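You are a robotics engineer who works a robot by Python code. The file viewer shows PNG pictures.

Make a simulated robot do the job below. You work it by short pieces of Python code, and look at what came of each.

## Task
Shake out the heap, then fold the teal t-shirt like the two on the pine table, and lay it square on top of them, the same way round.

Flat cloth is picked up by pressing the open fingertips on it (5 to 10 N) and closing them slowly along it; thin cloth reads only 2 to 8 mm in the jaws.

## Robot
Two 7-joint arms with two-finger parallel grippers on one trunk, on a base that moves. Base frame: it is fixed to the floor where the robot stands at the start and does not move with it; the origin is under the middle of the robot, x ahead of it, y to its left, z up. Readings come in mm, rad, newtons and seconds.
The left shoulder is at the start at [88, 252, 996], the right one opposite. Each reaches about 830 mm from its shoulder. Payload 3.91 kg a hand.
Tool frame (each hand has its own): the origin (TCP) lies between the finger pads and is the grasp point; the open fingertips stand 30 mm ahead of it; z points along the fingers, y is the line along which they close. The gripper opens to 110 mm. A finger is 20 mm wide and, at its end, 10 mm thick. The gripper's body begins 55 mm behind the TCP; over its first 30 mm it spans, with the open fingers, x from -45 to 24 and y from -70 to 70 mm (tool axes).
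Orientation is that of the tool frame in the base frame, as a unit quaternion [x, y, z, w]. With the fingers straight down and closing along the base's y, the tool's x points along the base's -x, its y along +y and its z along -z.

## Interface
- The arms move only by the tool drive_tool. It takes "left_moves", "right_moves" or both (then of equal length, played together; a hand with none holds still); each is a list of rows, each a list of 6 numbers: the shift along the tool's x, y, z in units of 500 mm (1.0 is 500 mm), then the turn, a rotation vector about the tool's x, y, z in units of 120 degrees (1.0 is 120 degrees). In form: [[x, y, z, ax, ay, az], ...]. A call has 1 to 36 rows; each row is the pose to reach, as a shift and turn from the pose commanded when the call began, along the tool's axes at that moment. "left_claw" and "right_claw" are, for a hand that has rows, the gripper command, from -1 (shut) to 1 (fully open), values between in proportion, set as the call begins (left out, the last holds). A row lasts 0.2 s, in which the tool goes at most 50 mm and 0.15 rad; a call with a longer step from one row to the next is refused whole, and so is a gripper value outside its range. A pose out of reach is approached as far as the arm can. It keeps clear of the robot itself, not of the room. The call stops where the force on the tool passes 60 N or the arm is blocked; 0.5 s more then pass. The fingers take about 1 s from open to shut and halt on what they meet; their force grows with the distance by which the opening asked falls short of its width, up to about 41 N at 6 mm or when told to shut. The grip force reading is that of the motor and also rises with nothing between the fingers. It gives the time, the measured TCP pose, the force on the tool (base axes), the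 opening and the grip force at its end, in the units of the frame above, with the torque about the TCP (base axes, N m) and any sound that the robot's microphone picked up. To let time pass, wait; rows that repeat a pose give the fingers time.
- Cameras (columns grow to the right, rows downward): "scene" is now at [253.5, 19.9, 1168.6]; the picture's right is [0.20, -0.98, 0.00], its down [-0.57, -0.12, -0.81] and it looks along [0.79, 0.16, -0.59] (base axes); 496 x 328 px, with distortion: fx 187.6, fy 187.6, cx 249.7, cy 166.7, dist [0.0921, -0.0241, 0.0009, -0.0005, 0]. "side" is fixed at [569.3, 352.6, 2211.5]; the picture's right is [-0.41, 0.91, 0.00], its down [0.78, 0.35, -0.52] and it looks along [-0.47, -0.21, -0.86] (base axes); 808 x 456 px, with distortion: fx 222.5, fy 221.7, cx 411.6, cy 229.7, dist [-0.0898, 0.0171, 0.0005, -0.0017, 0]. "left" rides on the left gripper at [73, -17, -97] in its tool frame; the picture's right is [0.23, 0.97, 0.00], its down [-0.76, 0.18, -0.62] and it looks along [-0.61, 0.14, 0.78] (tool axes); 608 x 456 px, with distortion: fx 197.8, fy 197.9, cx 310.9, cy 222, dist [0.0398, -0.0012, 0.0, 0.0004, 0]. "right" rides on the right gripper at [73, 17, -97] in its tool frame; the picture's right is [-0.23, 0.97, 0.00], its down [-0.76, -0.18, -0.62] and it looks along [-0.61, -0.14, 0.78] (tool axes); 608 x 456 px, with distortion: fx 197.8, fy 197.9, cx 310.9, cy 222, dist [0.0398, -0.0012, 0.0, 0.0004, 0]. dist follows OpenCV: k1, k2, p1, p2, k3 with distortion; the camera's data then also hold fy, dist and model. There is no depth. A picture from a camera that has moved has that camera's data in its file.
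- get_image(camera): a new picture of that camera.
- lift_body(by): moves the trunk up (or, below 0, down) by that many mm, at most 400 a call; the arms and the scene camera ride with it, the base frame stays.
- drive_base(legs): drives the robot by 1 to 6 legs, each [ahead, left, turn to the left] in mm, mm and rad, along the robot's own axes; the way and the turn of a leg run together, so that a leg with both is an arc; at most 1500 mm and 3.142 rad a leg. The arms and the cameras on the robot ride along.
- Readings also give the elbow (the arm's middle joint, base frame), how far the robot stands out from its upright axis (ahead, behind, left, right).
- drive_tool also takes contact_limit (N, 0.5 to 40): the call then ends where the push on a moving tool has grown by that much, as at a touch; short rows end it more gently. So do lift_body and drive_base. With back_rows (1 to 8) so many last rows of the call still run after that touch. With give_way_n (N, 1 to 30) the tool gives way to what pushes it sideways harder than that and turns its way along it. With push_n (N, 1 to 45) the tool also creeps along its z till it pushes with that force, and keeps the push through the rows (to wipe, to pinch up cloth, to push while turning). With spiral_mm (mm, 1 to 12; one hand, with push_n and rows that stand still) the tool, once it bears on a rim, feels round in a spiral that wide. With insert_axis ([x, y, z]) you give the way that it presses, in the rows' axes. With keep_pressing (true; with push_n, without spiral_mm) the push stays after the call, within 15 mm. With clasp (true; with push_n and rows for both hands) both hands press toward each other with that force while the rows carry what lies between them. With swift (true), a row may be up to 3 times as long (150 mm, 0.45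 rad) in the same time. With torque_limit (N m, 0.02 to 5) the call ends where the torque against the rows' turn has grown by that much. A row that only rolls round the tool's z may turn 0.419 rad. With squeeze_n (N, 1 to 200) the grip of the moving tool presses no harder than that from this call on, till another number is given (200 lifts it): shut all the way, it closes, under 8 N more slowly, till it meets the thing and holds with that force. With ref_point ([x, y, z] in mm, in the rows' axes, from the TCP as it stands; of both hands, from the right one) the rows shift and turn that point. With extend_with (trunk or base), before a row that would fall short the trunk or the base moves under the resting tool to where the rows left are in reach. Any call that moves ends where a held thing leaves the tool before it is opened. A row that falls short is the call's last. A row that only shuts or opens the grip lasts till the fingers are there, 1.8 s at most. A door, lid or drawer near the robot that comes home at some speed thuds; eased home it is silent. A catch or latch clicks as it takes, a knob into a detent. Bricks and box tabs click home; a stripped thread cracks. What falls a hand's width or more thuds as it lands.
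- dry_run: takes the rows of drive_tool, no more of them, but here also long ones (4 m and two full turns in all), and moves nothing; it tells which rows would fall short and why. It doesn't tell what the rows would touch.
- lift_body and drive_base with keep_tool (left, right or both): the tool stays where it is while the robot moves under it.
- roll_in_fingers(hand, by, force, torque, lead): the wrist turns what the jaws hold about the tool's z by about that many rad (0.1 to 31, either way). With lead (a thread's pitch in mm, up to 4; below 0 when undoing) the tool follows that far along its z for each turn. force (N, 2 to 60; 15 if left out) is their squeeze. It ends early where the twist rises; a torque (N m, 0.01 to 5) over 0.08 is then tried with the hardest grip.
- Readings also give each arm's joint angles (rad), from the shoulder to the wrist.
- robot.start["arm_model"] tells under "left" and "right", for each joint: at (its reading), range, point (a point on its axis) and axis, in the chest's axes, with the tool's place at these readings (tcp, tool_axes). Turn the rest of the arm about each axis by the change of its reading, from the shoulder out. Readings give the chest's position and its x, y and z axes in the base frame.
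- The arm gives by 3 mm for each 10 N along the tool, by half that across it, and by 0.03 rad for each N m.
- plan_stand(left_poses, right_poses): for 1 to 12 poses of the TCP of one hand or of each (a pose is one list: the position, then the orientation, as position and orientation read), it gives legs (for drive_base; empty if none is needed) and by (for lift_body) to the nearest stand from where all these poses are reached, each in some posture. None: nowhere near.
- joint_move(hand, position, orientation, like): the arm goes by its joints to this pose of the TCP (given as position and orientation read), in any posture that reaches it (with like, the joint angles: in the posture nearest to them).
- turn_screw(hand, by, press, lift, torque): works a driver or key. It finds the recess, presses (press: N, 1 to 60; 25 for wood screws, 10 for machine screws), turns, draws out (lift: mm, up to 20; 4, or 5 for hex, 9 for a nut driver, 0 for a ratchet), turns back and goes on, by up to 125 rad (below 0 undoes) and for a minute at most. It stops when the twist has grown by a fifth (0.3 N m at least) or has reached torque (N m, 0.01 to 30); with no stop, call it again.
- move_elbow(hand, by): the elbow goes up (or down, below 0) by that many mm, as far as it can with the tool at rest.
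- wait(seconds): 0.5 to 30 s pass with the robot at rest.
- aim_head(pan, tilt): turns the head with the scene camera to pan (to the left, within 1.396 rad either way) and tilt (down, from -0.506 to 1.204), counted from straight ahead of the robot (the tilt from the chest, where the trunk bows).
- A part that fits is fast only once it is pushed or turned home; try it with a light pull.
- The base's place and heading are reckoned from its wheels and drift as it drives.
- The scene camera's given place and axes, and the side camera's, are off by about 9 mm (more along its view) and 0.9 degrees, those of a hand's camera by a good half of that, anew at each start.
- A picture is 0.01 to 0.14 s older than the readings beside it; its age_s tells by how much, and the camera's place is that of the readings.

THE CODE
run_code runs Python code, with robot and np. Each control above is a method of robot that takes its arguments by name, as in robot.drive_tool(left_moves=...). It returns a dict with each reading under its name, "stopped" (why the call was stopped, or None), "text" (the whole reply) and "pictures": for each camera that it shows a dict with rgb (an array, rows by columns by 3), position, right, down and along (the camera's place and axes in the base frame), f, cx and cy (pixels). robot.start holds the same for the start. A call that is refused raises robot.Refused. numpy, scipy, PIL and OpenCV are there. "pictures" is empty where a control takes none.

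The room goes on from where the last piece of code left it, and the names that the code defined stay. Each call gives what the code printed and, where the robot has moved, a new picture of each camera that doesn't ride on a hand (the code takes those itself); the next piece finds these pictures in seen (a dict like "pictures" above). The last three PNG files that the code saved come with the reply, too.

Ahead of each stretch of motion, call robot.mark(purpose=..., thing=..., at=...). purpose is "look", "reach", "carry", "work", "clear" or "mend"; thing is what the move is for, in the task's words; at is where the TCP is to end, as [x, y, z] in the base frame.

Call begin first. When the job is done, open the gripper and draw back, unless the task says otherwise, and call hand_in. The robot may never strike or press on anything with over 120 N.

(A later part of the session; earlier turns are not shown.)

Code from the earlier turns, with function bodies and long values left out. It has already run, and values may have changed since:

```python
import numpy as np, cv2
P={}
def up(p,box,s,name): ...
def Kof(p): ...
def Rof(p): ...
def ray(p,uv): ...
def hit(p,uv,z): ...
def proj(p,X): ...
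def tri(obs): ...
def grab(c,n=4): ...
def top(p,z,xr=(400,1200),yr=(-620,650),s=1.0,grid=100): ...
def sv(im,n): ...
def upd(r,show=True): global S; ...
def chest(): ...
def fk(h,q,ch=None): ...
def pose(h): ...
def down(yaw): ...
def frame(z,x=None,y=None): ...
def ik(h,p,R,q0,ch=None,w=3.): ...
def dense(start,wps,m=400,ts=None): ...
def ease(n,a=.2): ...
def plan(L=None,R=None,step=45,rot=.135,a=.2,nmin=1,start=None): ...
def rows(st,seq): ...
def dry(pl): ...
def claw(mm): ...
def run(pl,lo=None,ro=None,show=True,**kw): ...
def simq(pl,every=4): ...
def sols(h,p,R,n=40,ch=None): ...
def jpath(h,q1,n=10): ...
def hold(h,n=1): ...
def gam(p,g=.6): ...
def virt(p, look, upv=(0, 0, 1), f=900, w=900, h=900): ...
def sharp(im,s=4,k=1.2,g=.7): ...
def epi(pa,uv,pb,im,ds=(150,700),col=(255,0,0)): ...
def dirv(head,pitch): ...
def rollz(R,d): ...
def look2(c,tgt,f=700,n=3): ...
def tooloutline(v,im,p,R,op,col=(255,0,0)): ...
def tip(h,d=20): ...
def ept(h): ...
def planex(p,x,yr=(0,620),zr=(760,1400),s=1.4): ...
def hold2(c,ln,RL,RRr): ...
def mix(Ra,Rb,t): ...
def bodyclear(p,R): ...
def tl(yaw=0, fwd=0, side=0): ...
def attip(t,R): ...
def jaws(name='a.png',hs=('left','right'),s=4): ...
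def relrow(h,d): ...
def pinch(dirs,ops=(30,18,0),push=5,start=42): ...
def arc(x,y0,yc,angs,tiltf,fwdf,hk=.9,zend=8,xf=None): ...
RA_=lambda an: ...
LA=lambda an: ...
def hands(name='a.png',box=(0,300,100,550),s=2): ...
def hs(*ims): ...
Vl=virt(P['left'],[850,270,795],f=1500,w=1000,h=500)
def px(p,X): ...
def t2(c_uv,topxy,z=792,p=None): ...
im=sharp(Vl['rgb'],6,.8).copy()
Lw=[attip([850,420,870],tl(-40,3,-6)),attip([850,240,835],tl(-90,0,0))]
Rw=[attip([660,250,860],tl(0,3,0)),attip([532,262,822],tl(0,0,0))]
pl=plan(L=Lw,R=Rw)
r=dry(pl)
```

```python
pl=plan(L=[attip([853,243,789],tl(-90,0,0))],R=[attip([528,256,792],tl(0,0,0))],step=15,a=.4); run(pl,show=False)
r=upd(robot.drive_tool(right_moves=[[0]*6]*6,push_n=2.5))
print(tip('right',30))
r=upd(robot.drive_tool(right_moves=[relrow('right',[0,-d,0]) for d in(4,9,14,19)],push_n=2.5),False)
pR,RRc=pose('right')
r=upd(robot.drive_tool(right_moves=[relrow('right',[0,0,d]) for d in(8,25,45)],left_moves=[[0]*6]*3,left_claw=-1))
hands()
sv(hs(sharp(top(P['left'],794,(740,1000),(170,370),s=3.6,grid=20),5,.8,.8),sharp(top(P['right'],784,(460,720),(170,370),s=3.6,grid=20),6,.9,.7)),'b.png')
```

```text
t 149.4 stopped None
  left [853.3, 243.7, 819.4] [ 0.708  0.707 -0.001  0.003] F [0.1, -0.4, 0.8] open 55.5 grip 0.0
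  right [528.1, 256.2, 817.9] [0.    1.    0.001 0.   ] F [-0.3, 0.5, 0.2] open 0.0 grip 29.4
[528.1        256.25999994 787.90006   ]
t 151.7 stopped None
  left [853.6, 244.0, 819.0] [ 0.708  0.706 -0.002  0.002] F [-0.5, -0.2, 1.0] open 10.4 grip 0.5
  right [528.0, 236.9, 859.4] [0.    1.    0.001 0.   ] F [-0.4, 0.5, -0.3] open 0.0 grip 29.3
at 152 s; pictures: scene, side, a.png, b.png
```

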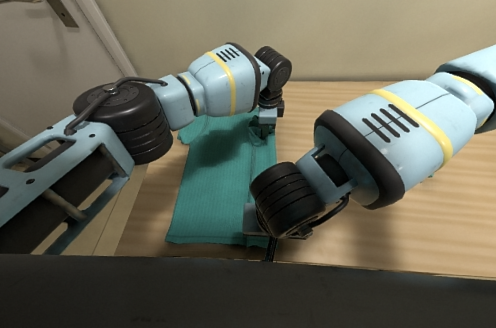

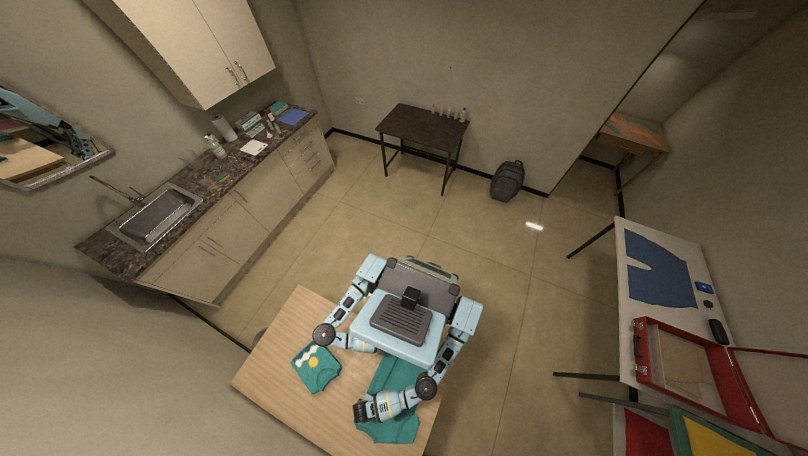

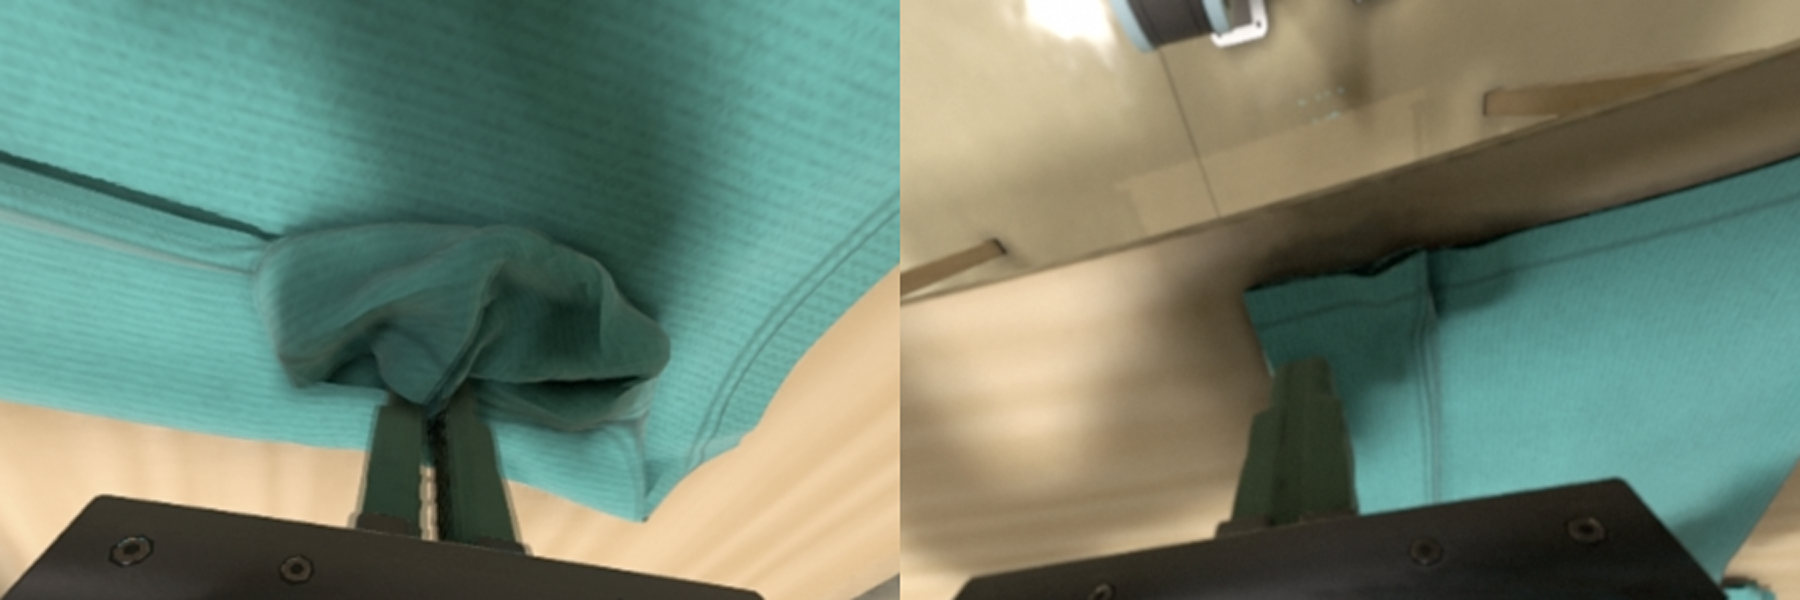

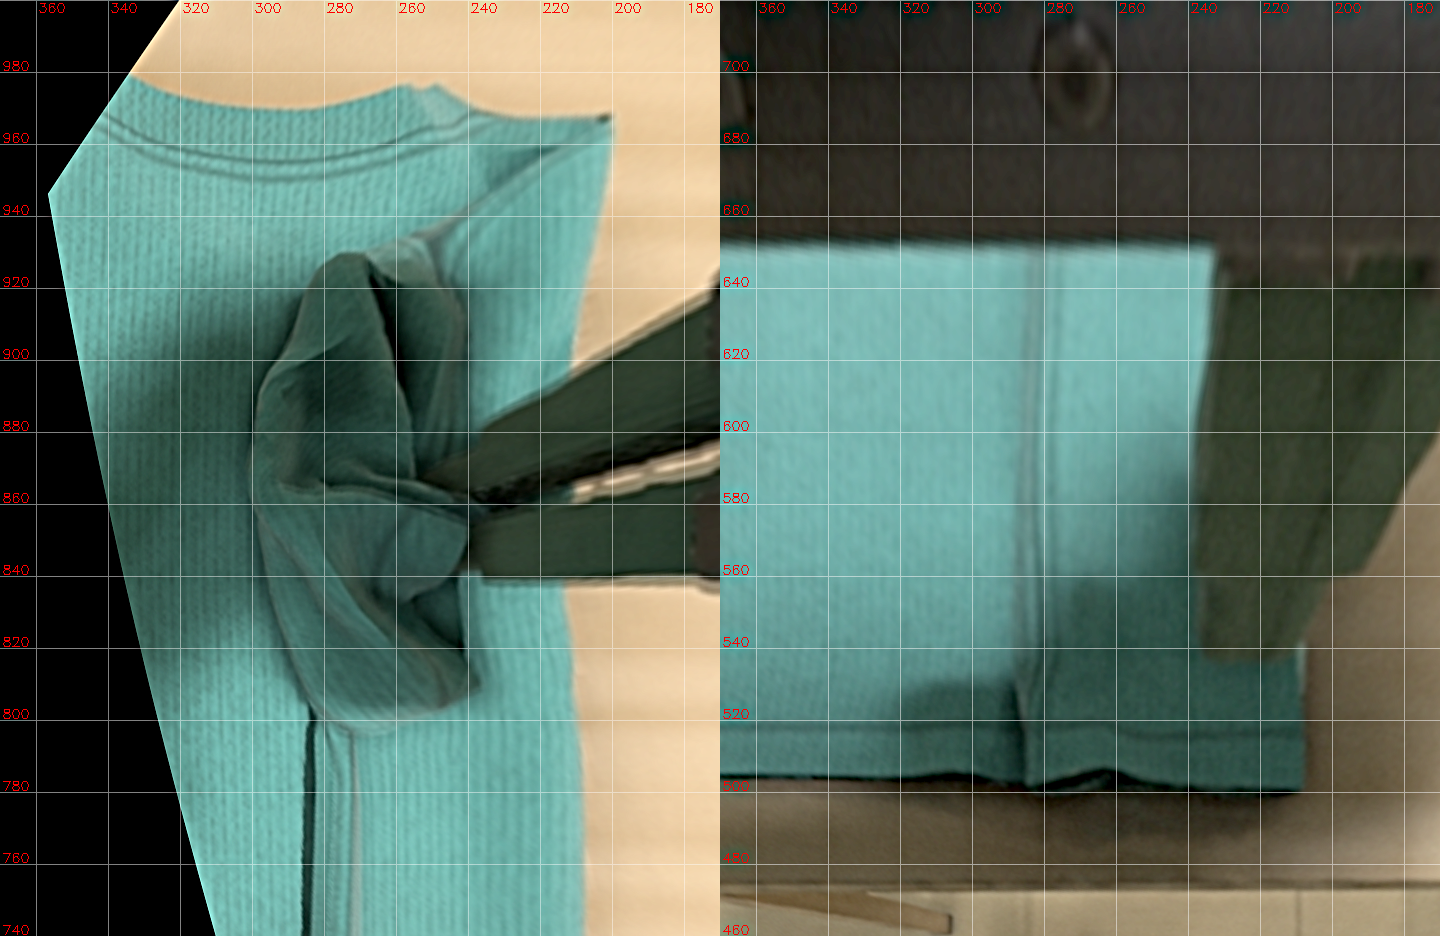

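```python
r=upd(robot.wait(seconds=0.5))
P['left']=grab('left',3); up({'rgb':sharp(P['left']['rgb'],1.5,.6,.7)},(210,90,450,280),7,'a.png')
```

```text
t 152.6 stopped None
  left [853.2, 243.8, 818.8] [ 0.708  0.706 -0.002  0.002] F [-0.1, 0.0, 1.0] open 4.1 grip 13.2
  right [527.9, 237.1, 859.4] [0.    1.    0.001 0.   ] F [-0.4, 0.5, -0.2] open 0.0 grip 29.5
at 153 s; pictures: scene, side, a.png
```

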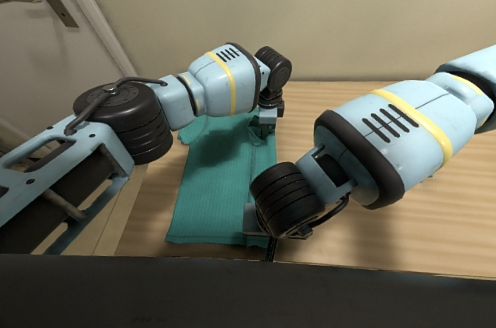

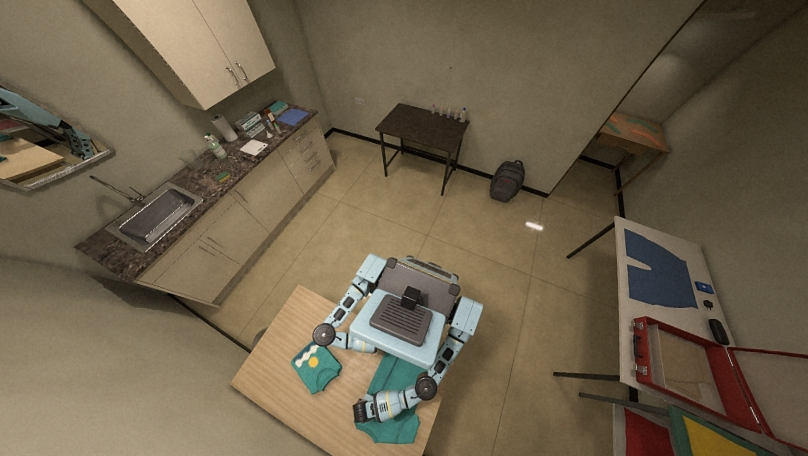

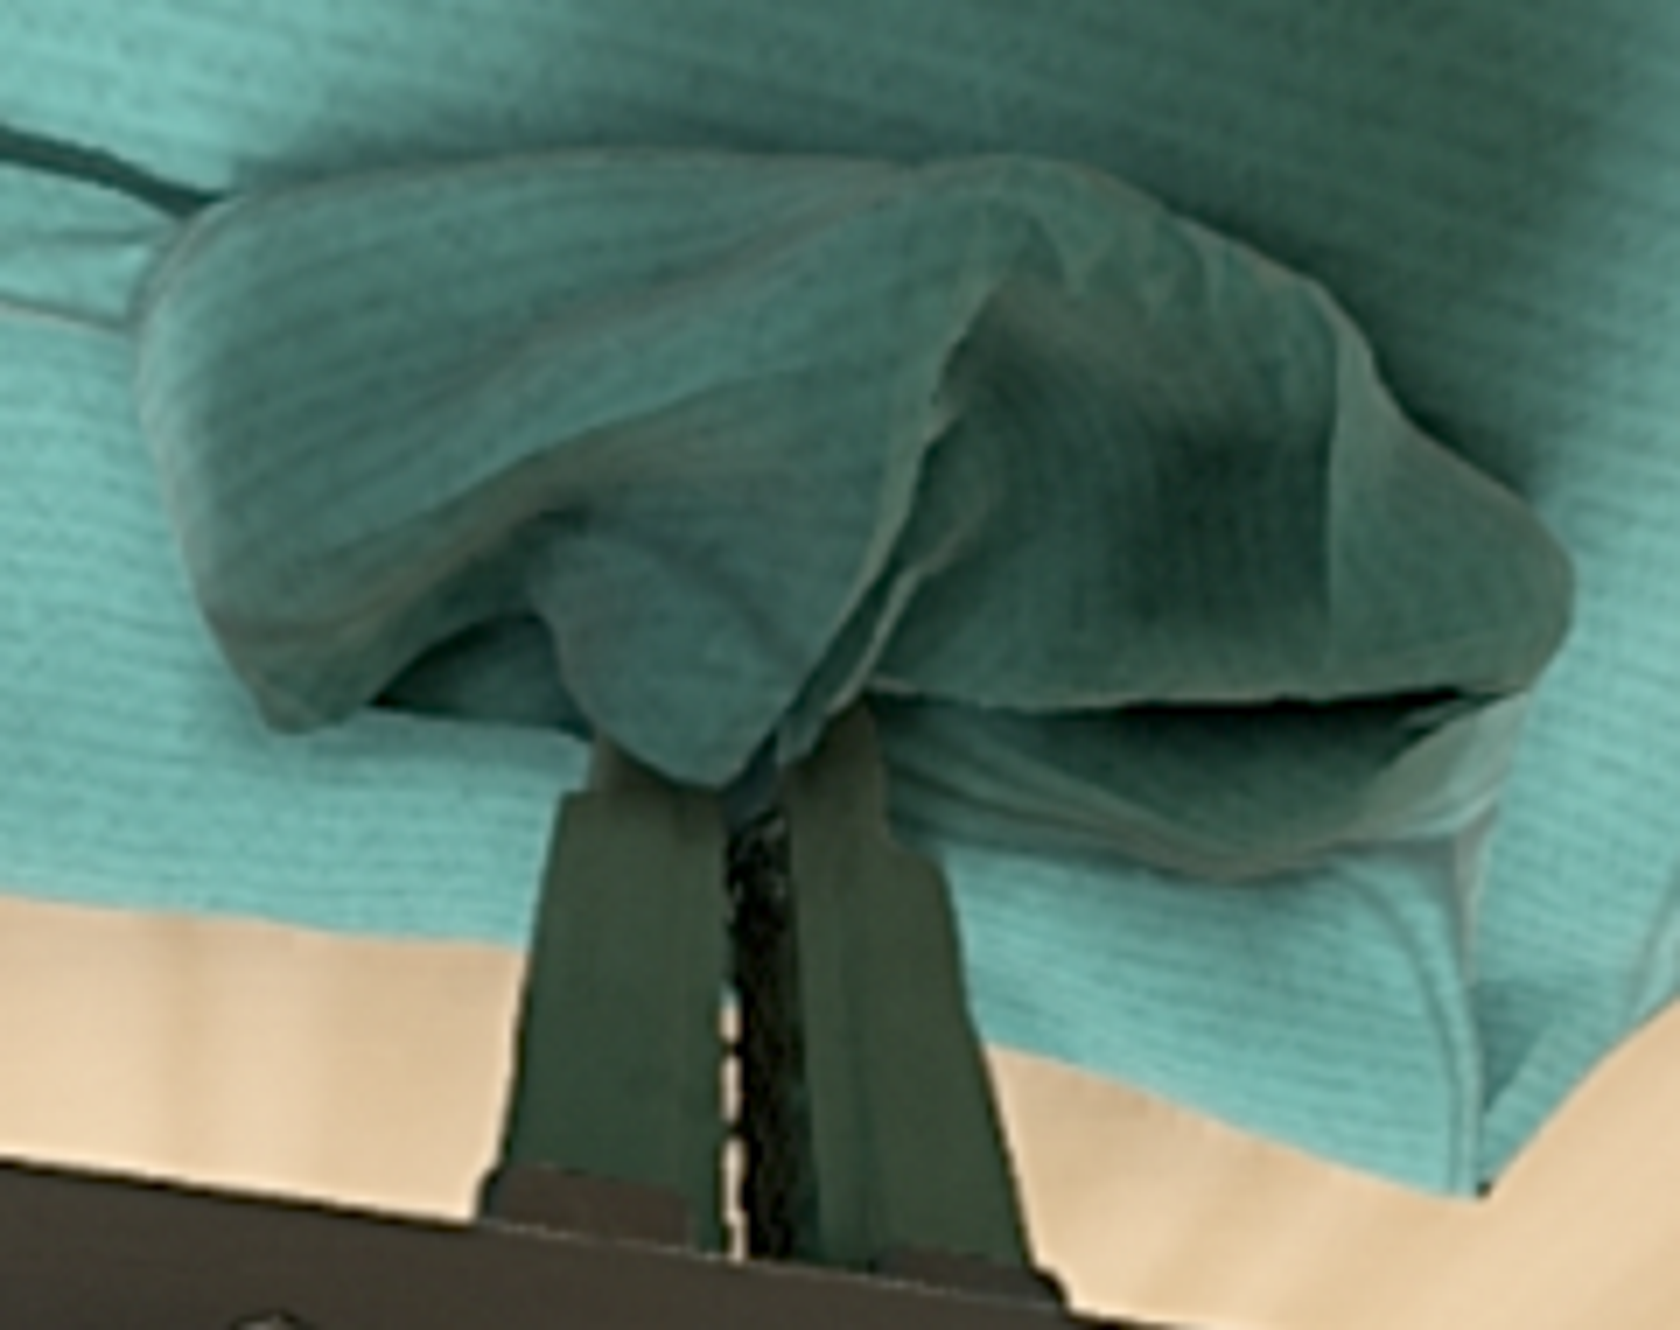

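```python
pl=plan(L=[attip([855,250,808],tl(-90,0,0)),attip([860,272,828],tl(-90,0,-4))],step=14,a=.3)
run(pl)
P['left']=grab('left',3); P['scene']=grab('scene',3)
a=cv2.resize(sharp(P['left']['rgb'][60:280,170:470],1.5,.6,.7),None,fx=3.5,fy=3.5,interpolation=cv2.INTER_CUBIC)
v=virt(P['scene'],[860,270,800],f=1600,w=700,h=770)
sv(hs(a,sharp(v['rgb'],6,.8)),'a.png')
```

```text
t 154.2 stopped None
  left [859.3, 273.6, 858.0] [ 0.705  0.709 -0.021  0.023] F [0.1, 0.0, 0.1] open 4.1 grip 12.7
  right [528.0, 237.0, 859.3] [0.    1.    0.001 0.   ] F [-0.4, 0.5, 0.0] open 0.0 grip 29.5
at 154 s; pictures: scene, side, a.png
```

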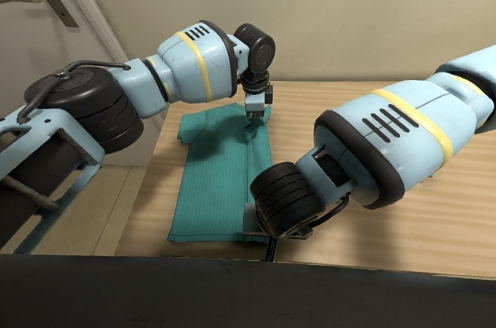

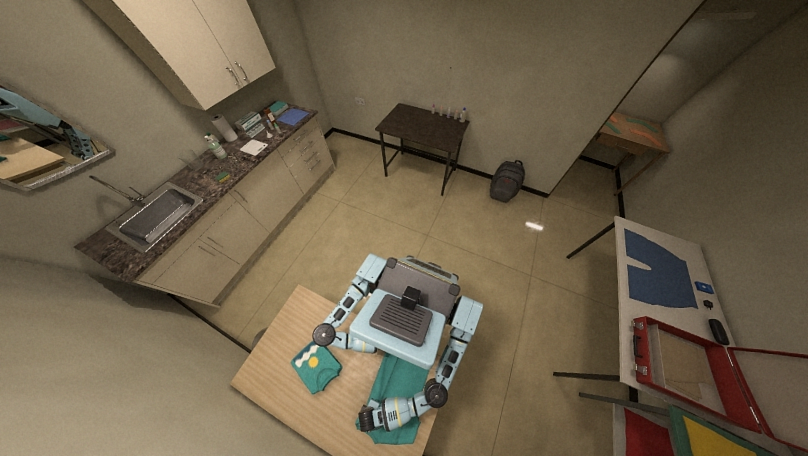

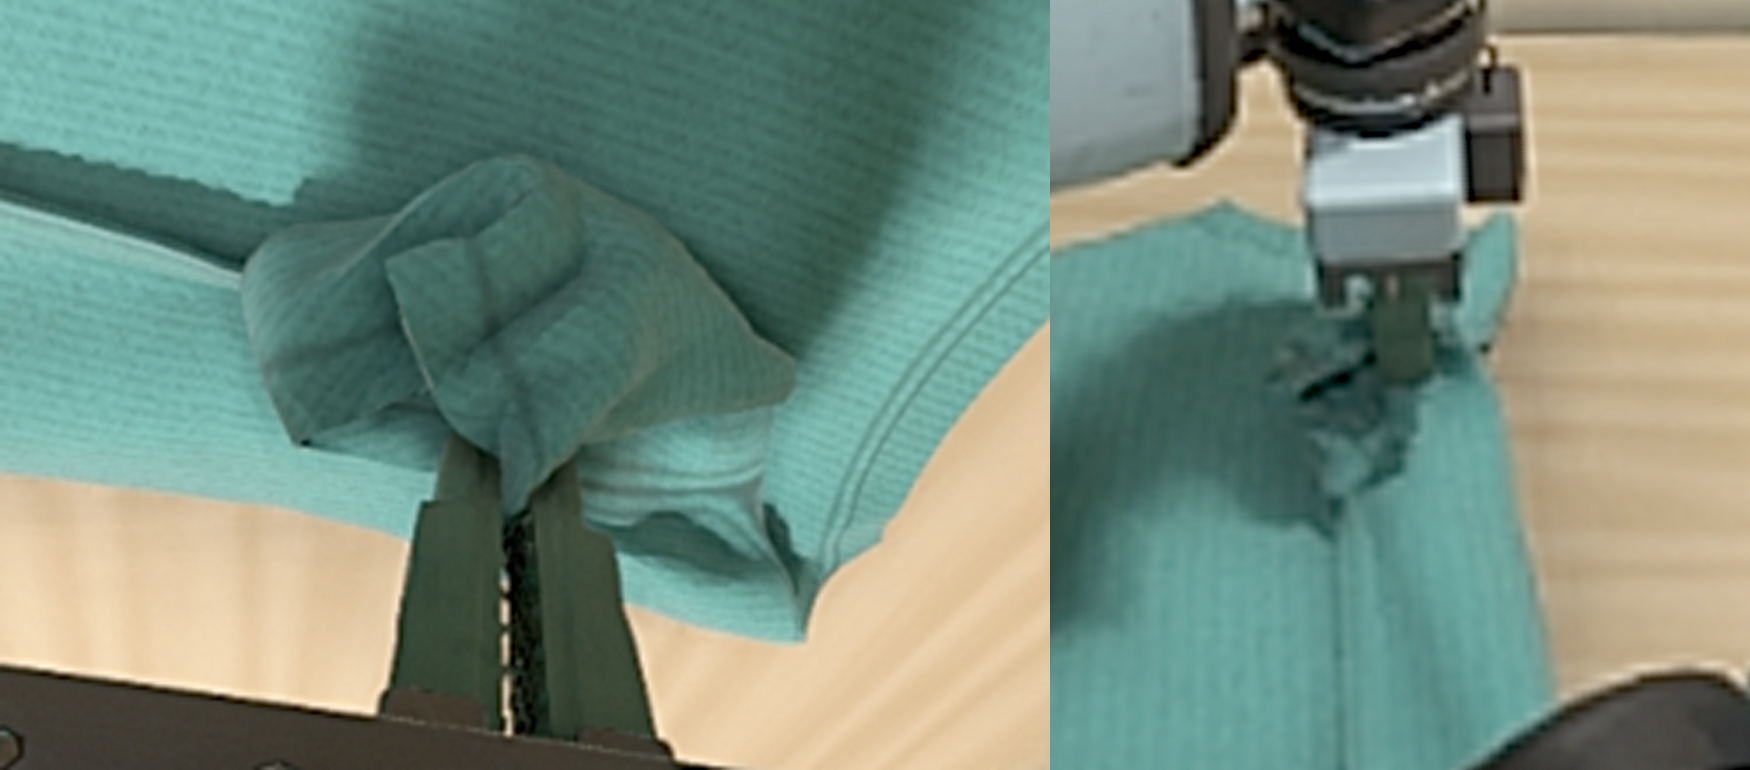

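```python
pl=plan(L=[attip([855,250,808],tl(-90,0,0)),attip([851,241,788],tl(-90,0,0))],step=14,a=.3)
run(pl,show=False)
upd(robot.drive_tool(left_moves=[[0]*6],left_claw=claw(56)))
run(plan(L=[attip([851,241,825],tl(-90,0,0))],step=20),show=False)
P['left']=grab('left',3); P['scene']=grab('scene',3)
a=cv2.resize(sharp(P['left']['rgb'][60:280,170:470],1.5,.6,.7),None,fx=3.5,fy=3.5,interpolation=cv2.INTER_CUBIC)
v=virt(P['scene'],[860,270,800],f=1600,w=700,h=770)
sv(hs(a,sharp(v['rgb'],6,.8)),'a.png')
sv(hs(sharp(top(P['left'],790,(740,1000),(170,370),s=3.6,grid=20),5,.8,.8),sharp(top(P['scene'],785,(460,1020),(100,600),s=1.67,grid=50),4,.8,.8)),'b.png')
```

```text
t 156.8 stopped None
  left [851.6, 240.7, 818.4] [ 0.708  0.706 -0.002  0.002] F [0.7, 0.2, 1.5] open 55.7 grip 0.1
  right [528.0, 237.1, 859.3] [0.    1.    0.001 0.   ] F [-0.4, 0.5, 0.0] open 0.0 grip 29.0
at 158 s; pictures: scene, side, a.png, b.png
```

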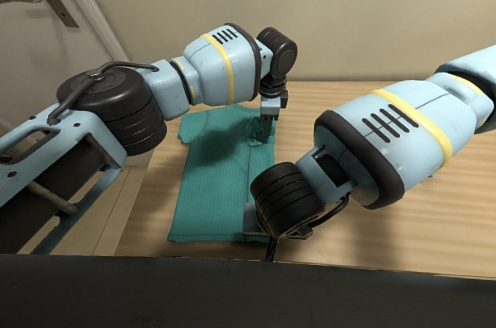

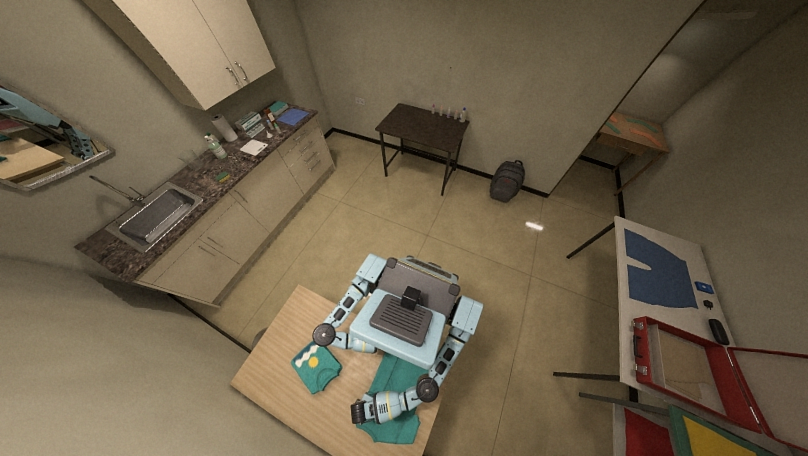

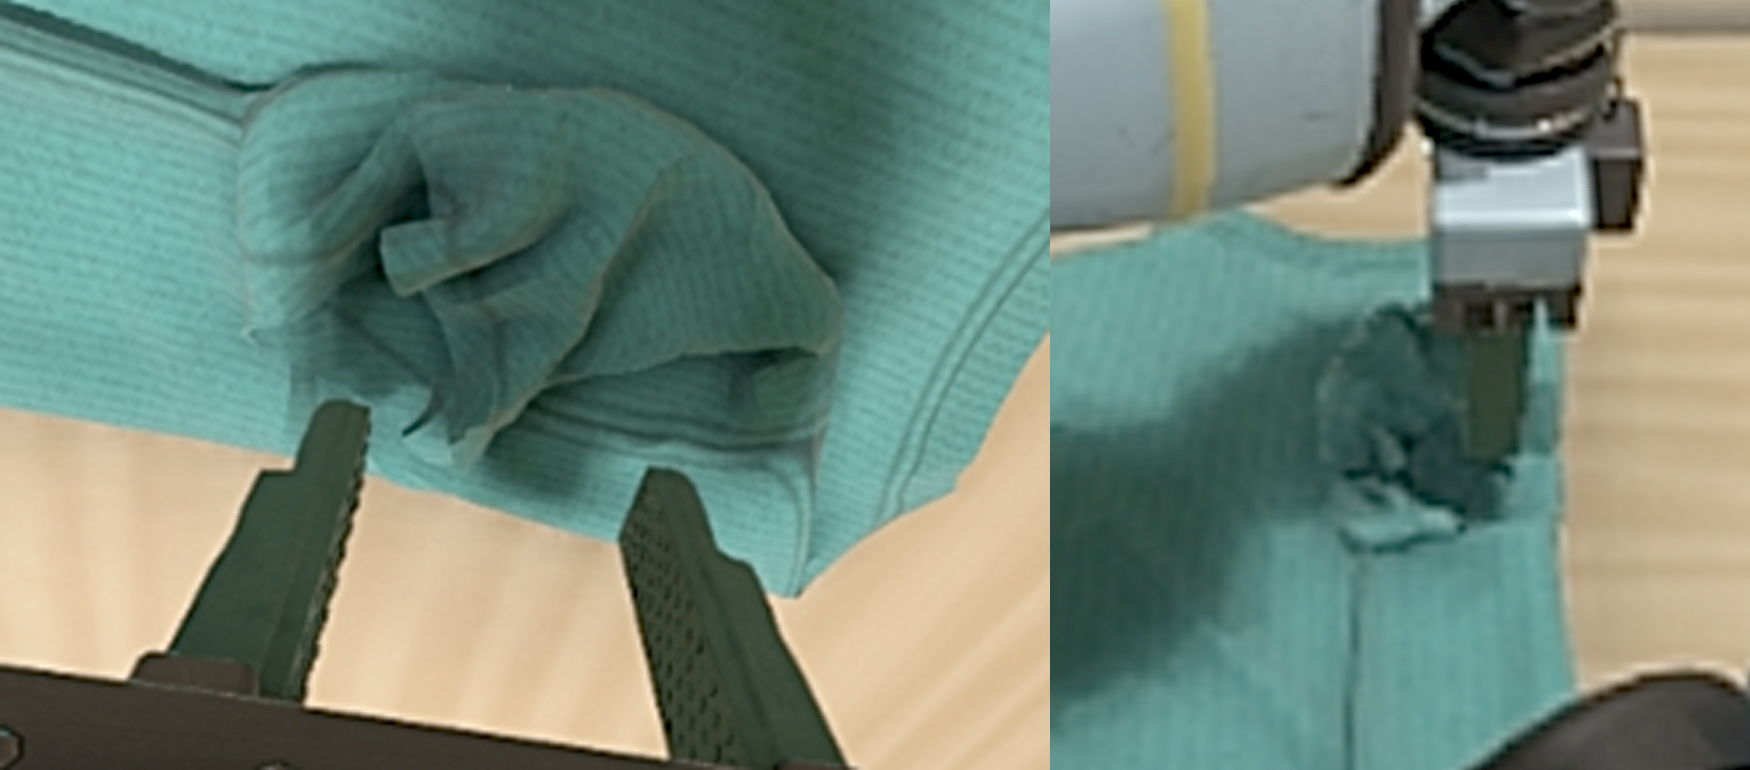

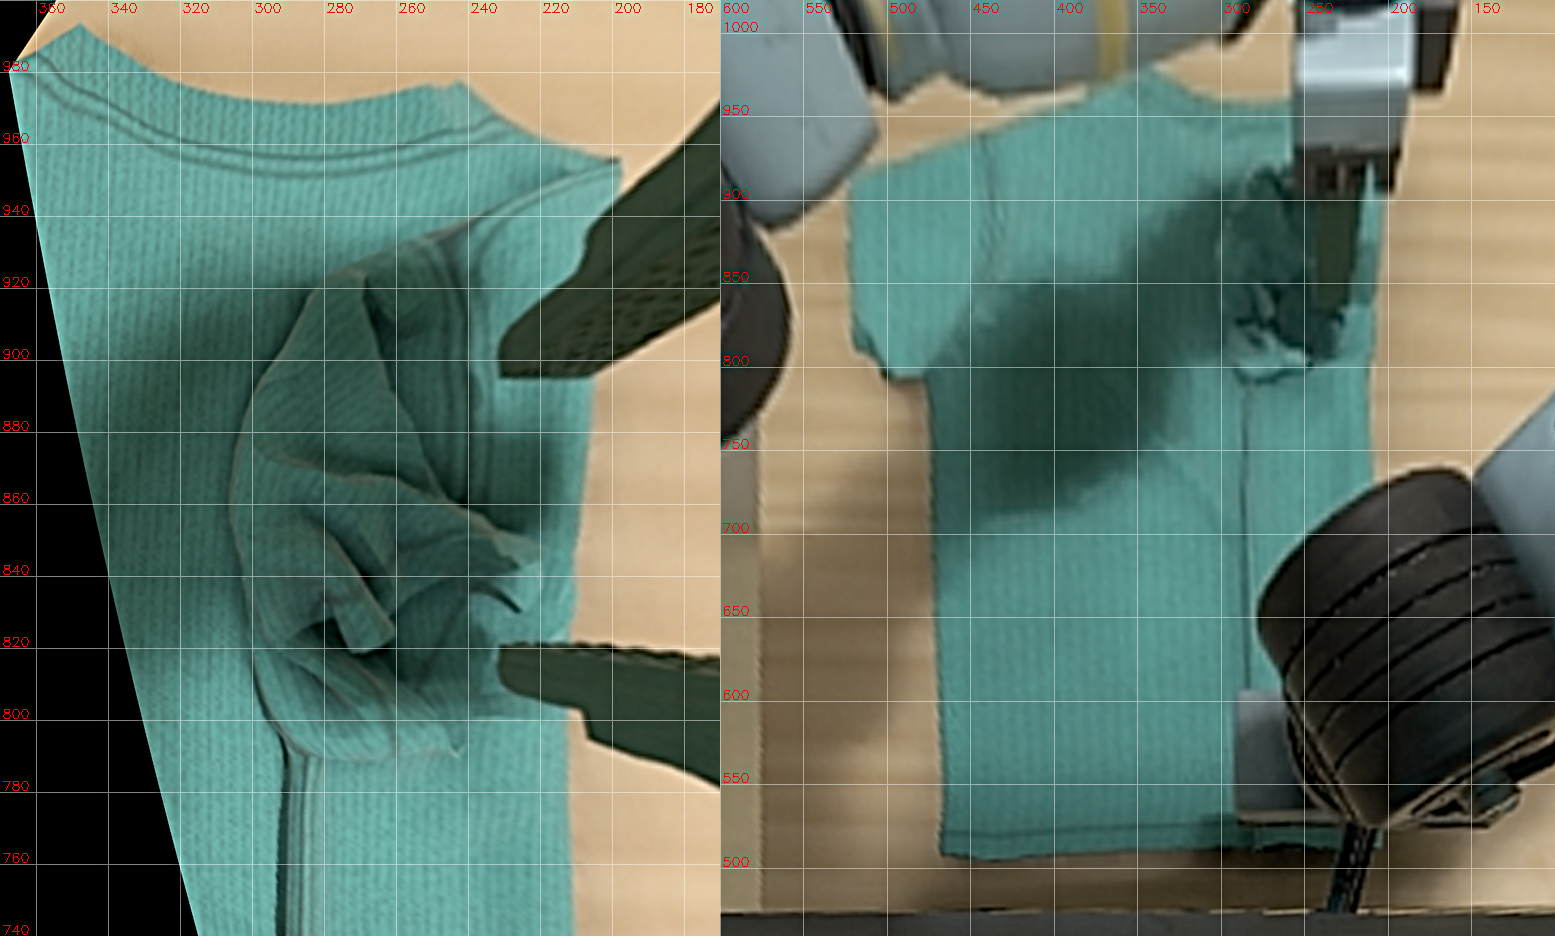

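```python
run(plan(L=[attip([847,240,797],tl(-90,0,0))],step=14),lo=40,show=False)
P['left']=grab('left',3); a=cv2.resize(sharp(P['left']['rgb'][90:280,200:440],1.5,.6,.7),None,fx=3.5,fy=3.5,interpolation=cv2.INTER_CUBIC)
upd(robot.drive_tool(left_moves=[[0]*6],left_claw=-1))
P['left']=grab('left',3); b=cv2.resize(sharp(P['left']['rgb'][90:280,200:440],1.5,.6,.7),None,fx=3.5,fy=3.5,interpolation=cv2.INTER_CUBIC)
sv(hs(a,b),'a.png')
```

```text
t 159.3 stopped None
  left [847.1, 239.5, 827.4] [ 0.708  0.707  0.001 -0.001] F [-0.2, -0.5, 0.1] open 3.4 grip 40.9
  right [528.0, 237.1, 859.3] [0.    1.    0.001 0.   ] F [-0.4, 0.4, -0.1] open 0.0 grip 29.2
at 159 s; pictures: scene, side, a.png
```

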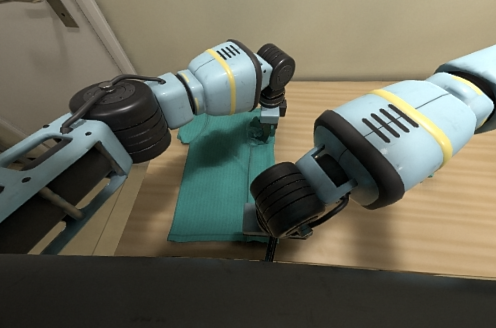

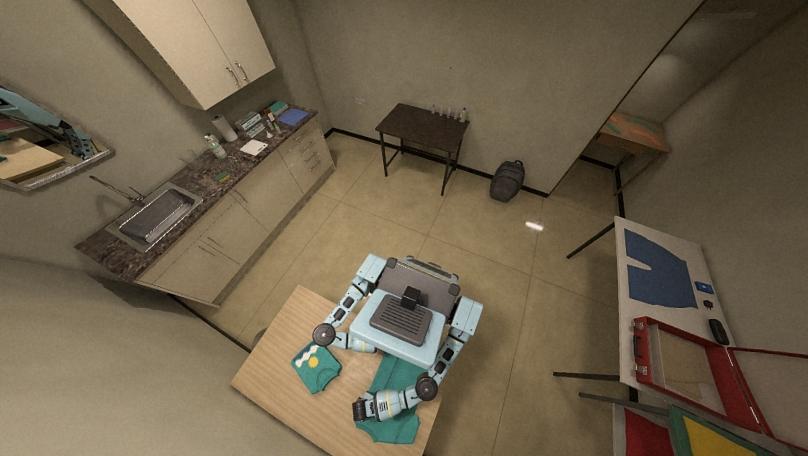

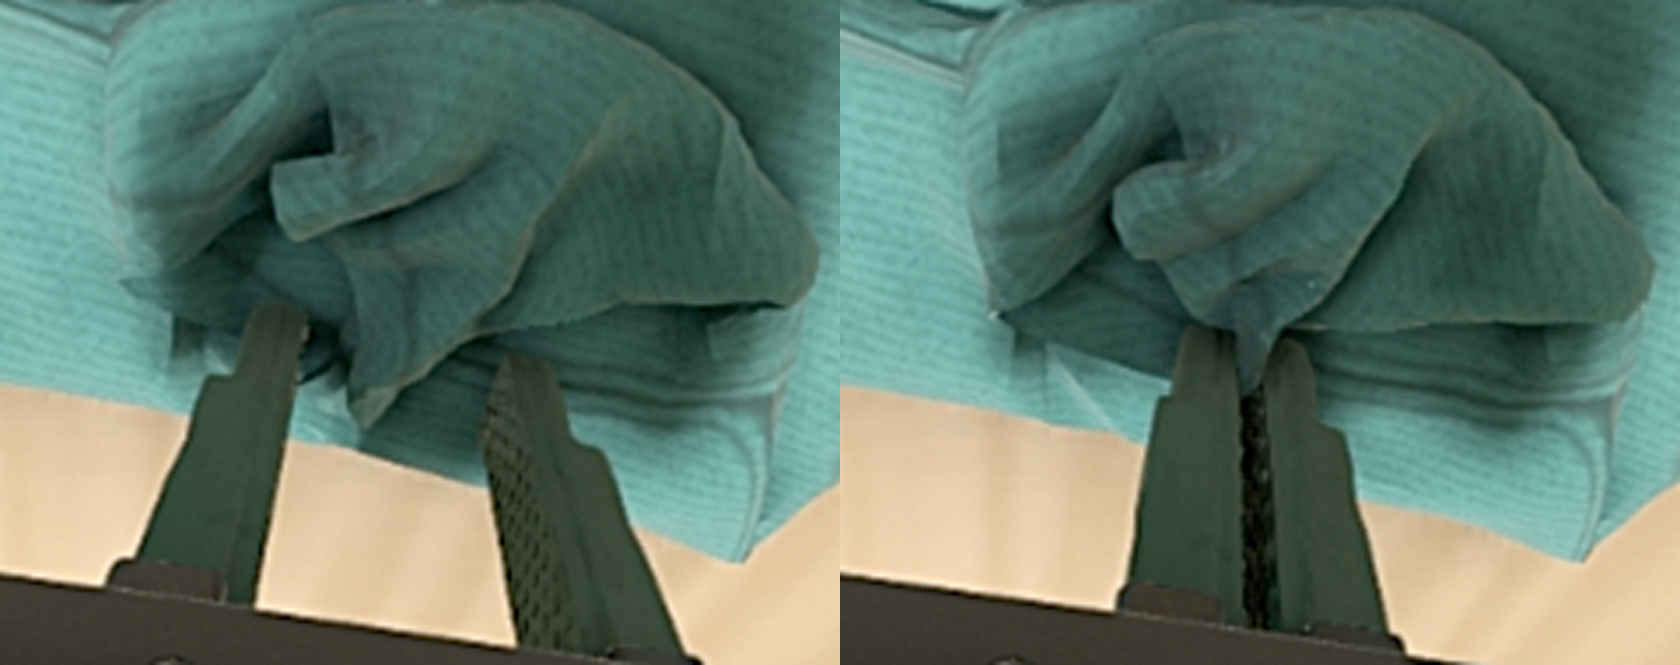

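```python
run(plan(L=[attip([851,248,812],tl(-90,0,0)),attip([857,268,826],tl(-90,0,-3))],step=12,a=.3))
P['left']=grab('left',3); P['scene']=grab('scene',3)
a=cv2.resize(sharp(P['left']['rgb'][60:280,170:470],1.5,.6,.7),None,fx=3.5,fy=3.5,interpolation=cv2.INTER_CUBIC)
v=virt(P['scene'],[860,270,800],f=1600,w=700,h=770)
sv(hs(a,sharp(v['rgb'],6,.8)),'a.png')
```

```text
t 160.7 stopped None
  left [857.0, 269.8, 855.7] [ 0.706  0.708 -0.019  0.019] F [0.0, -0.1, -0.3] open 3.4 grip 41.2
  right [528.0, 237.0, 859.5] [0.    1.    0.001 0.   ] F [-0.3, 0.4, 0.0] open 0.0 grip 29.9
at 161 s; pictures: scene, side, a.png
```

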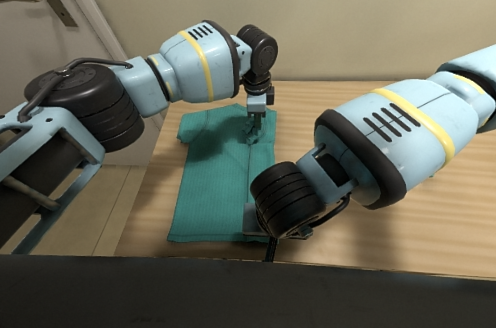

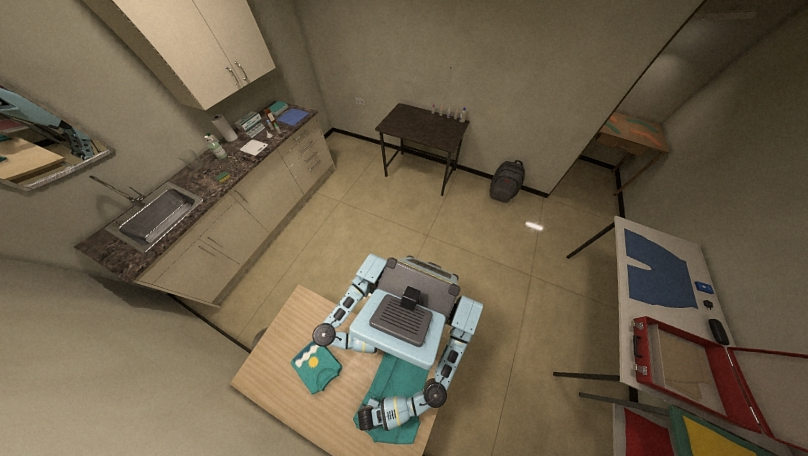

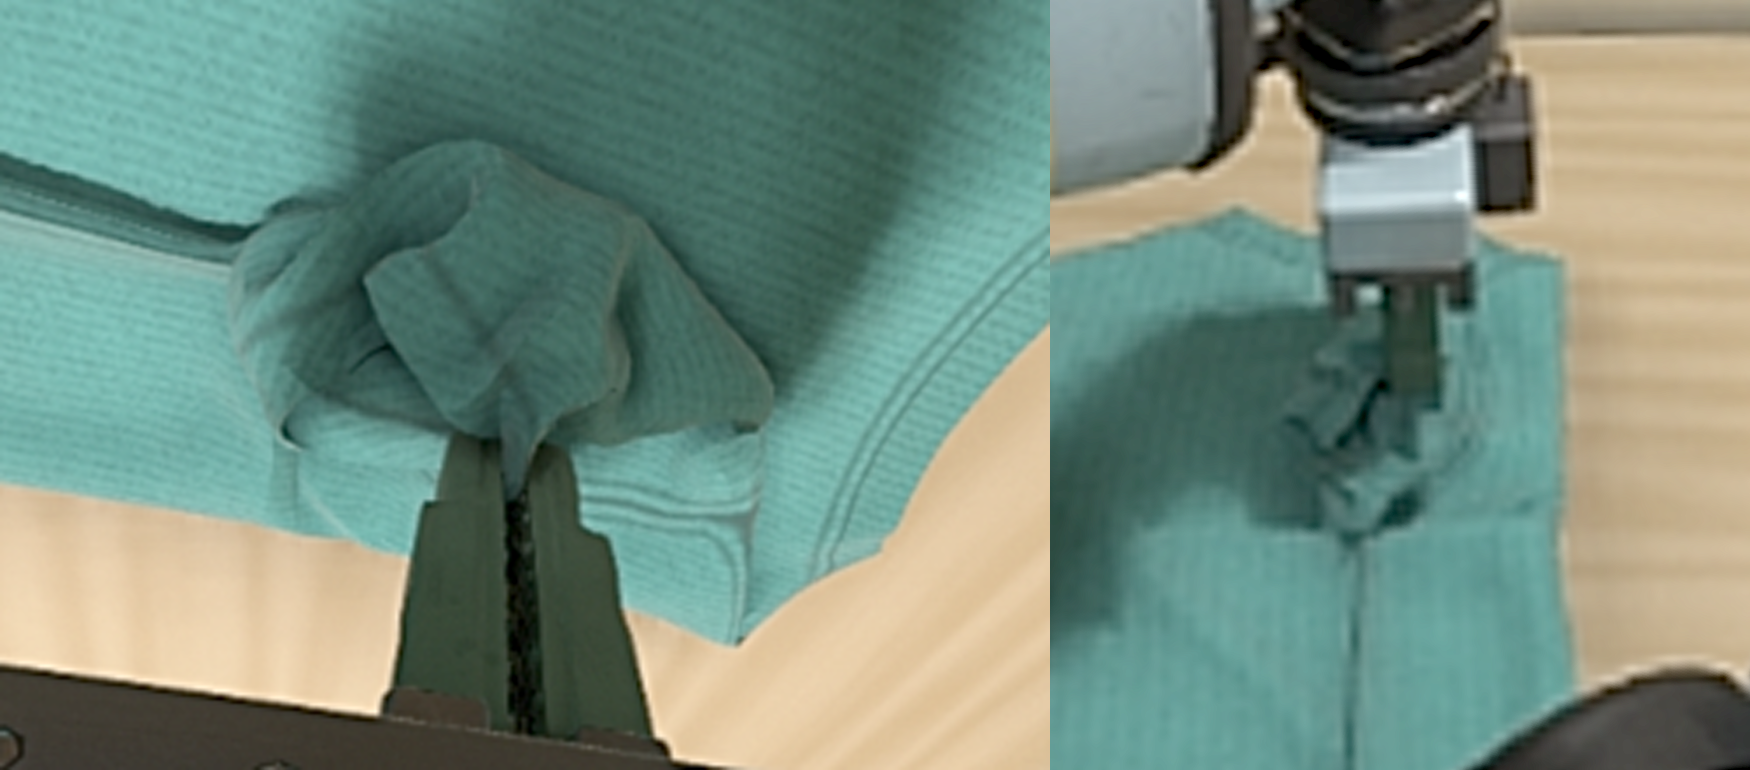

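```python
run(plan(L=[attip([858,298,836],tl(-90,0,-8)),attip([857,328,822],tl(-90,0,-15)),attip([856,343,803],tl(-90,0,-20))],step=14,a=.3))
P['left']=grab('left',3); P['scene']=grab('scene',3)
a=cv2.resize(sharp(P['left']['rgb'][60:280,170:470],1.5,.6,.7),None,fx=3.5,fy=3.5,interpolation=cv2.INTER_CUBIC)
v=virt(P['scene'],[860,290,800],f=1600,w=700,h=770)
sv(hs(a,sharp(v['rgb'],6,.8)),'a.png')
```

```text
t 163.2 stopped None
  left [856.2, 353.6, 830.9] [ 0.697  0.695 -0.122  0.123] F [0.2, -0.1, -0.3] open 3.4 grip 40.7
  right [528.0, 237.1, 859.2] [0.    1.    0.001 0.   ] F [-0.4, 0.4, 0.1] open 0.0 grip 29.4
at 163 s; pictures: scene, side, a.png
```

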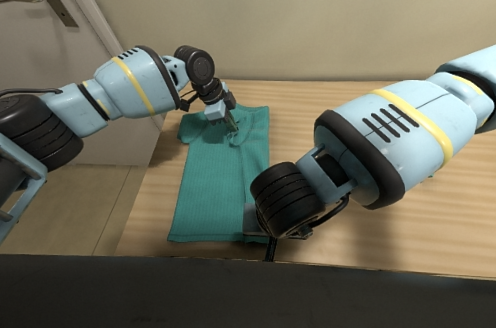

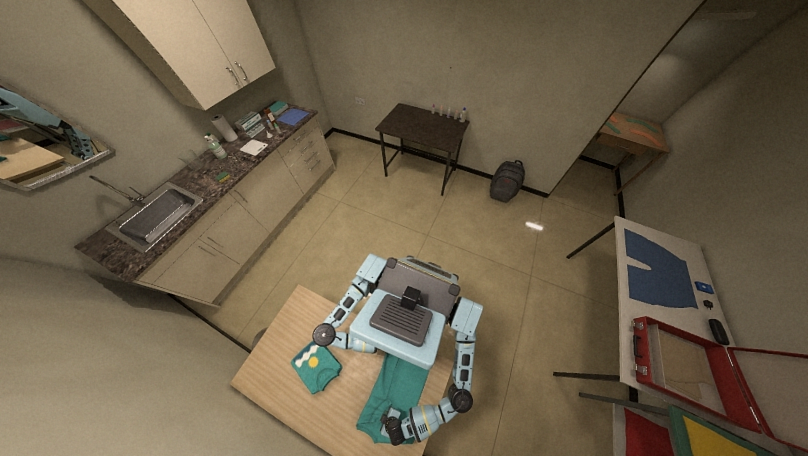

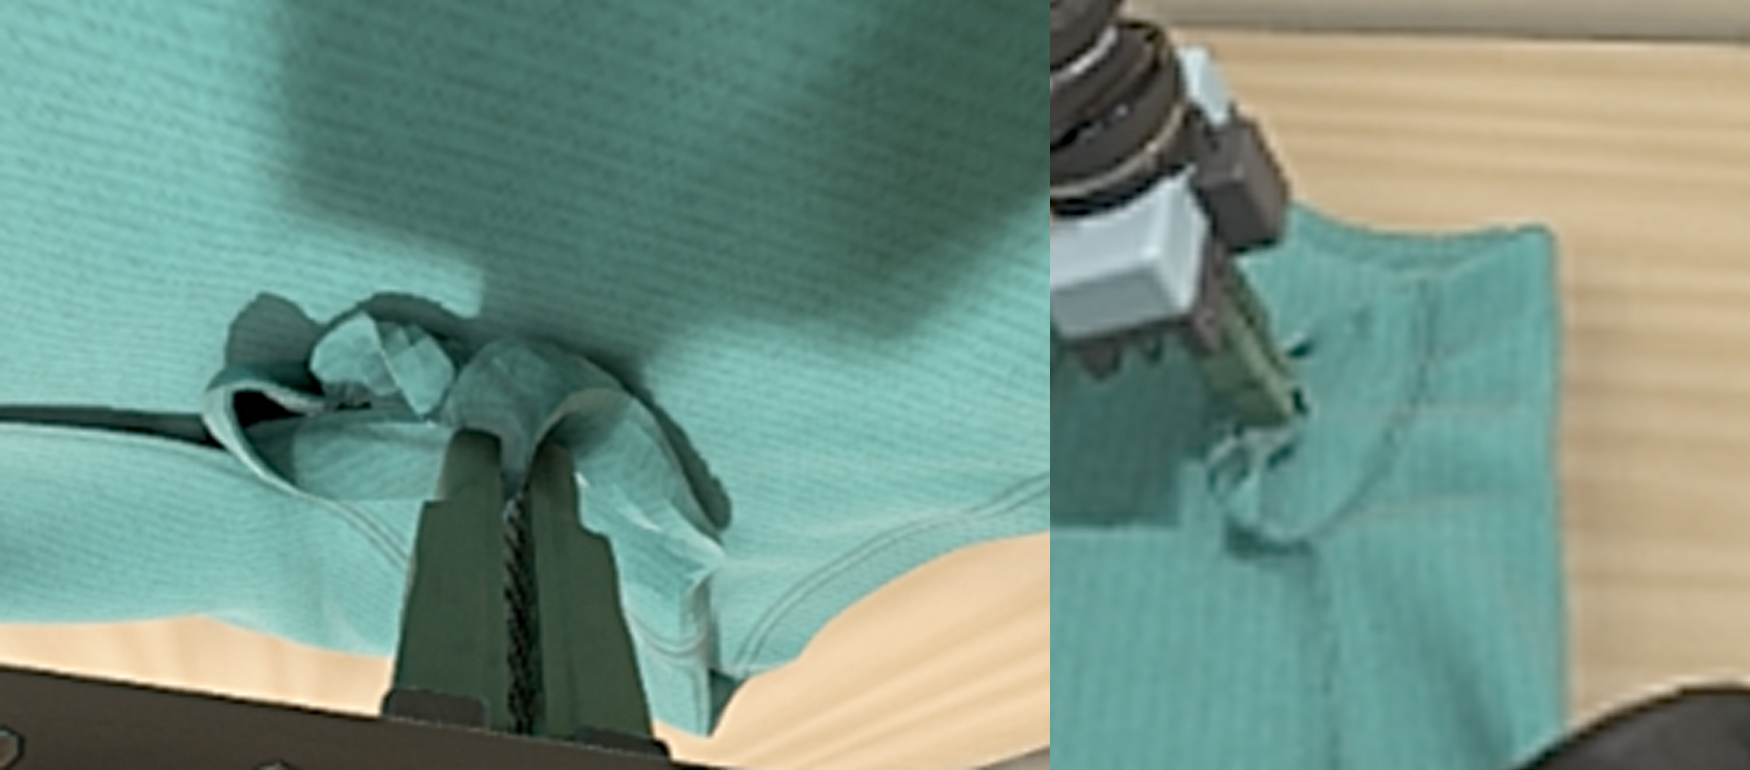

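```python
P['side']=grab('side',3)
sv(hs(sharp(top(P['scene'],785,(460,1020),(100,600),s=1.67,grid=50),4,.8,.8),sharp(top(P['left'],788,(700,1000),(170,420),s=3.1,grid=20),5,.8,.8)),'b.png')
```

```text
at 163 s; pictures: b.png
```

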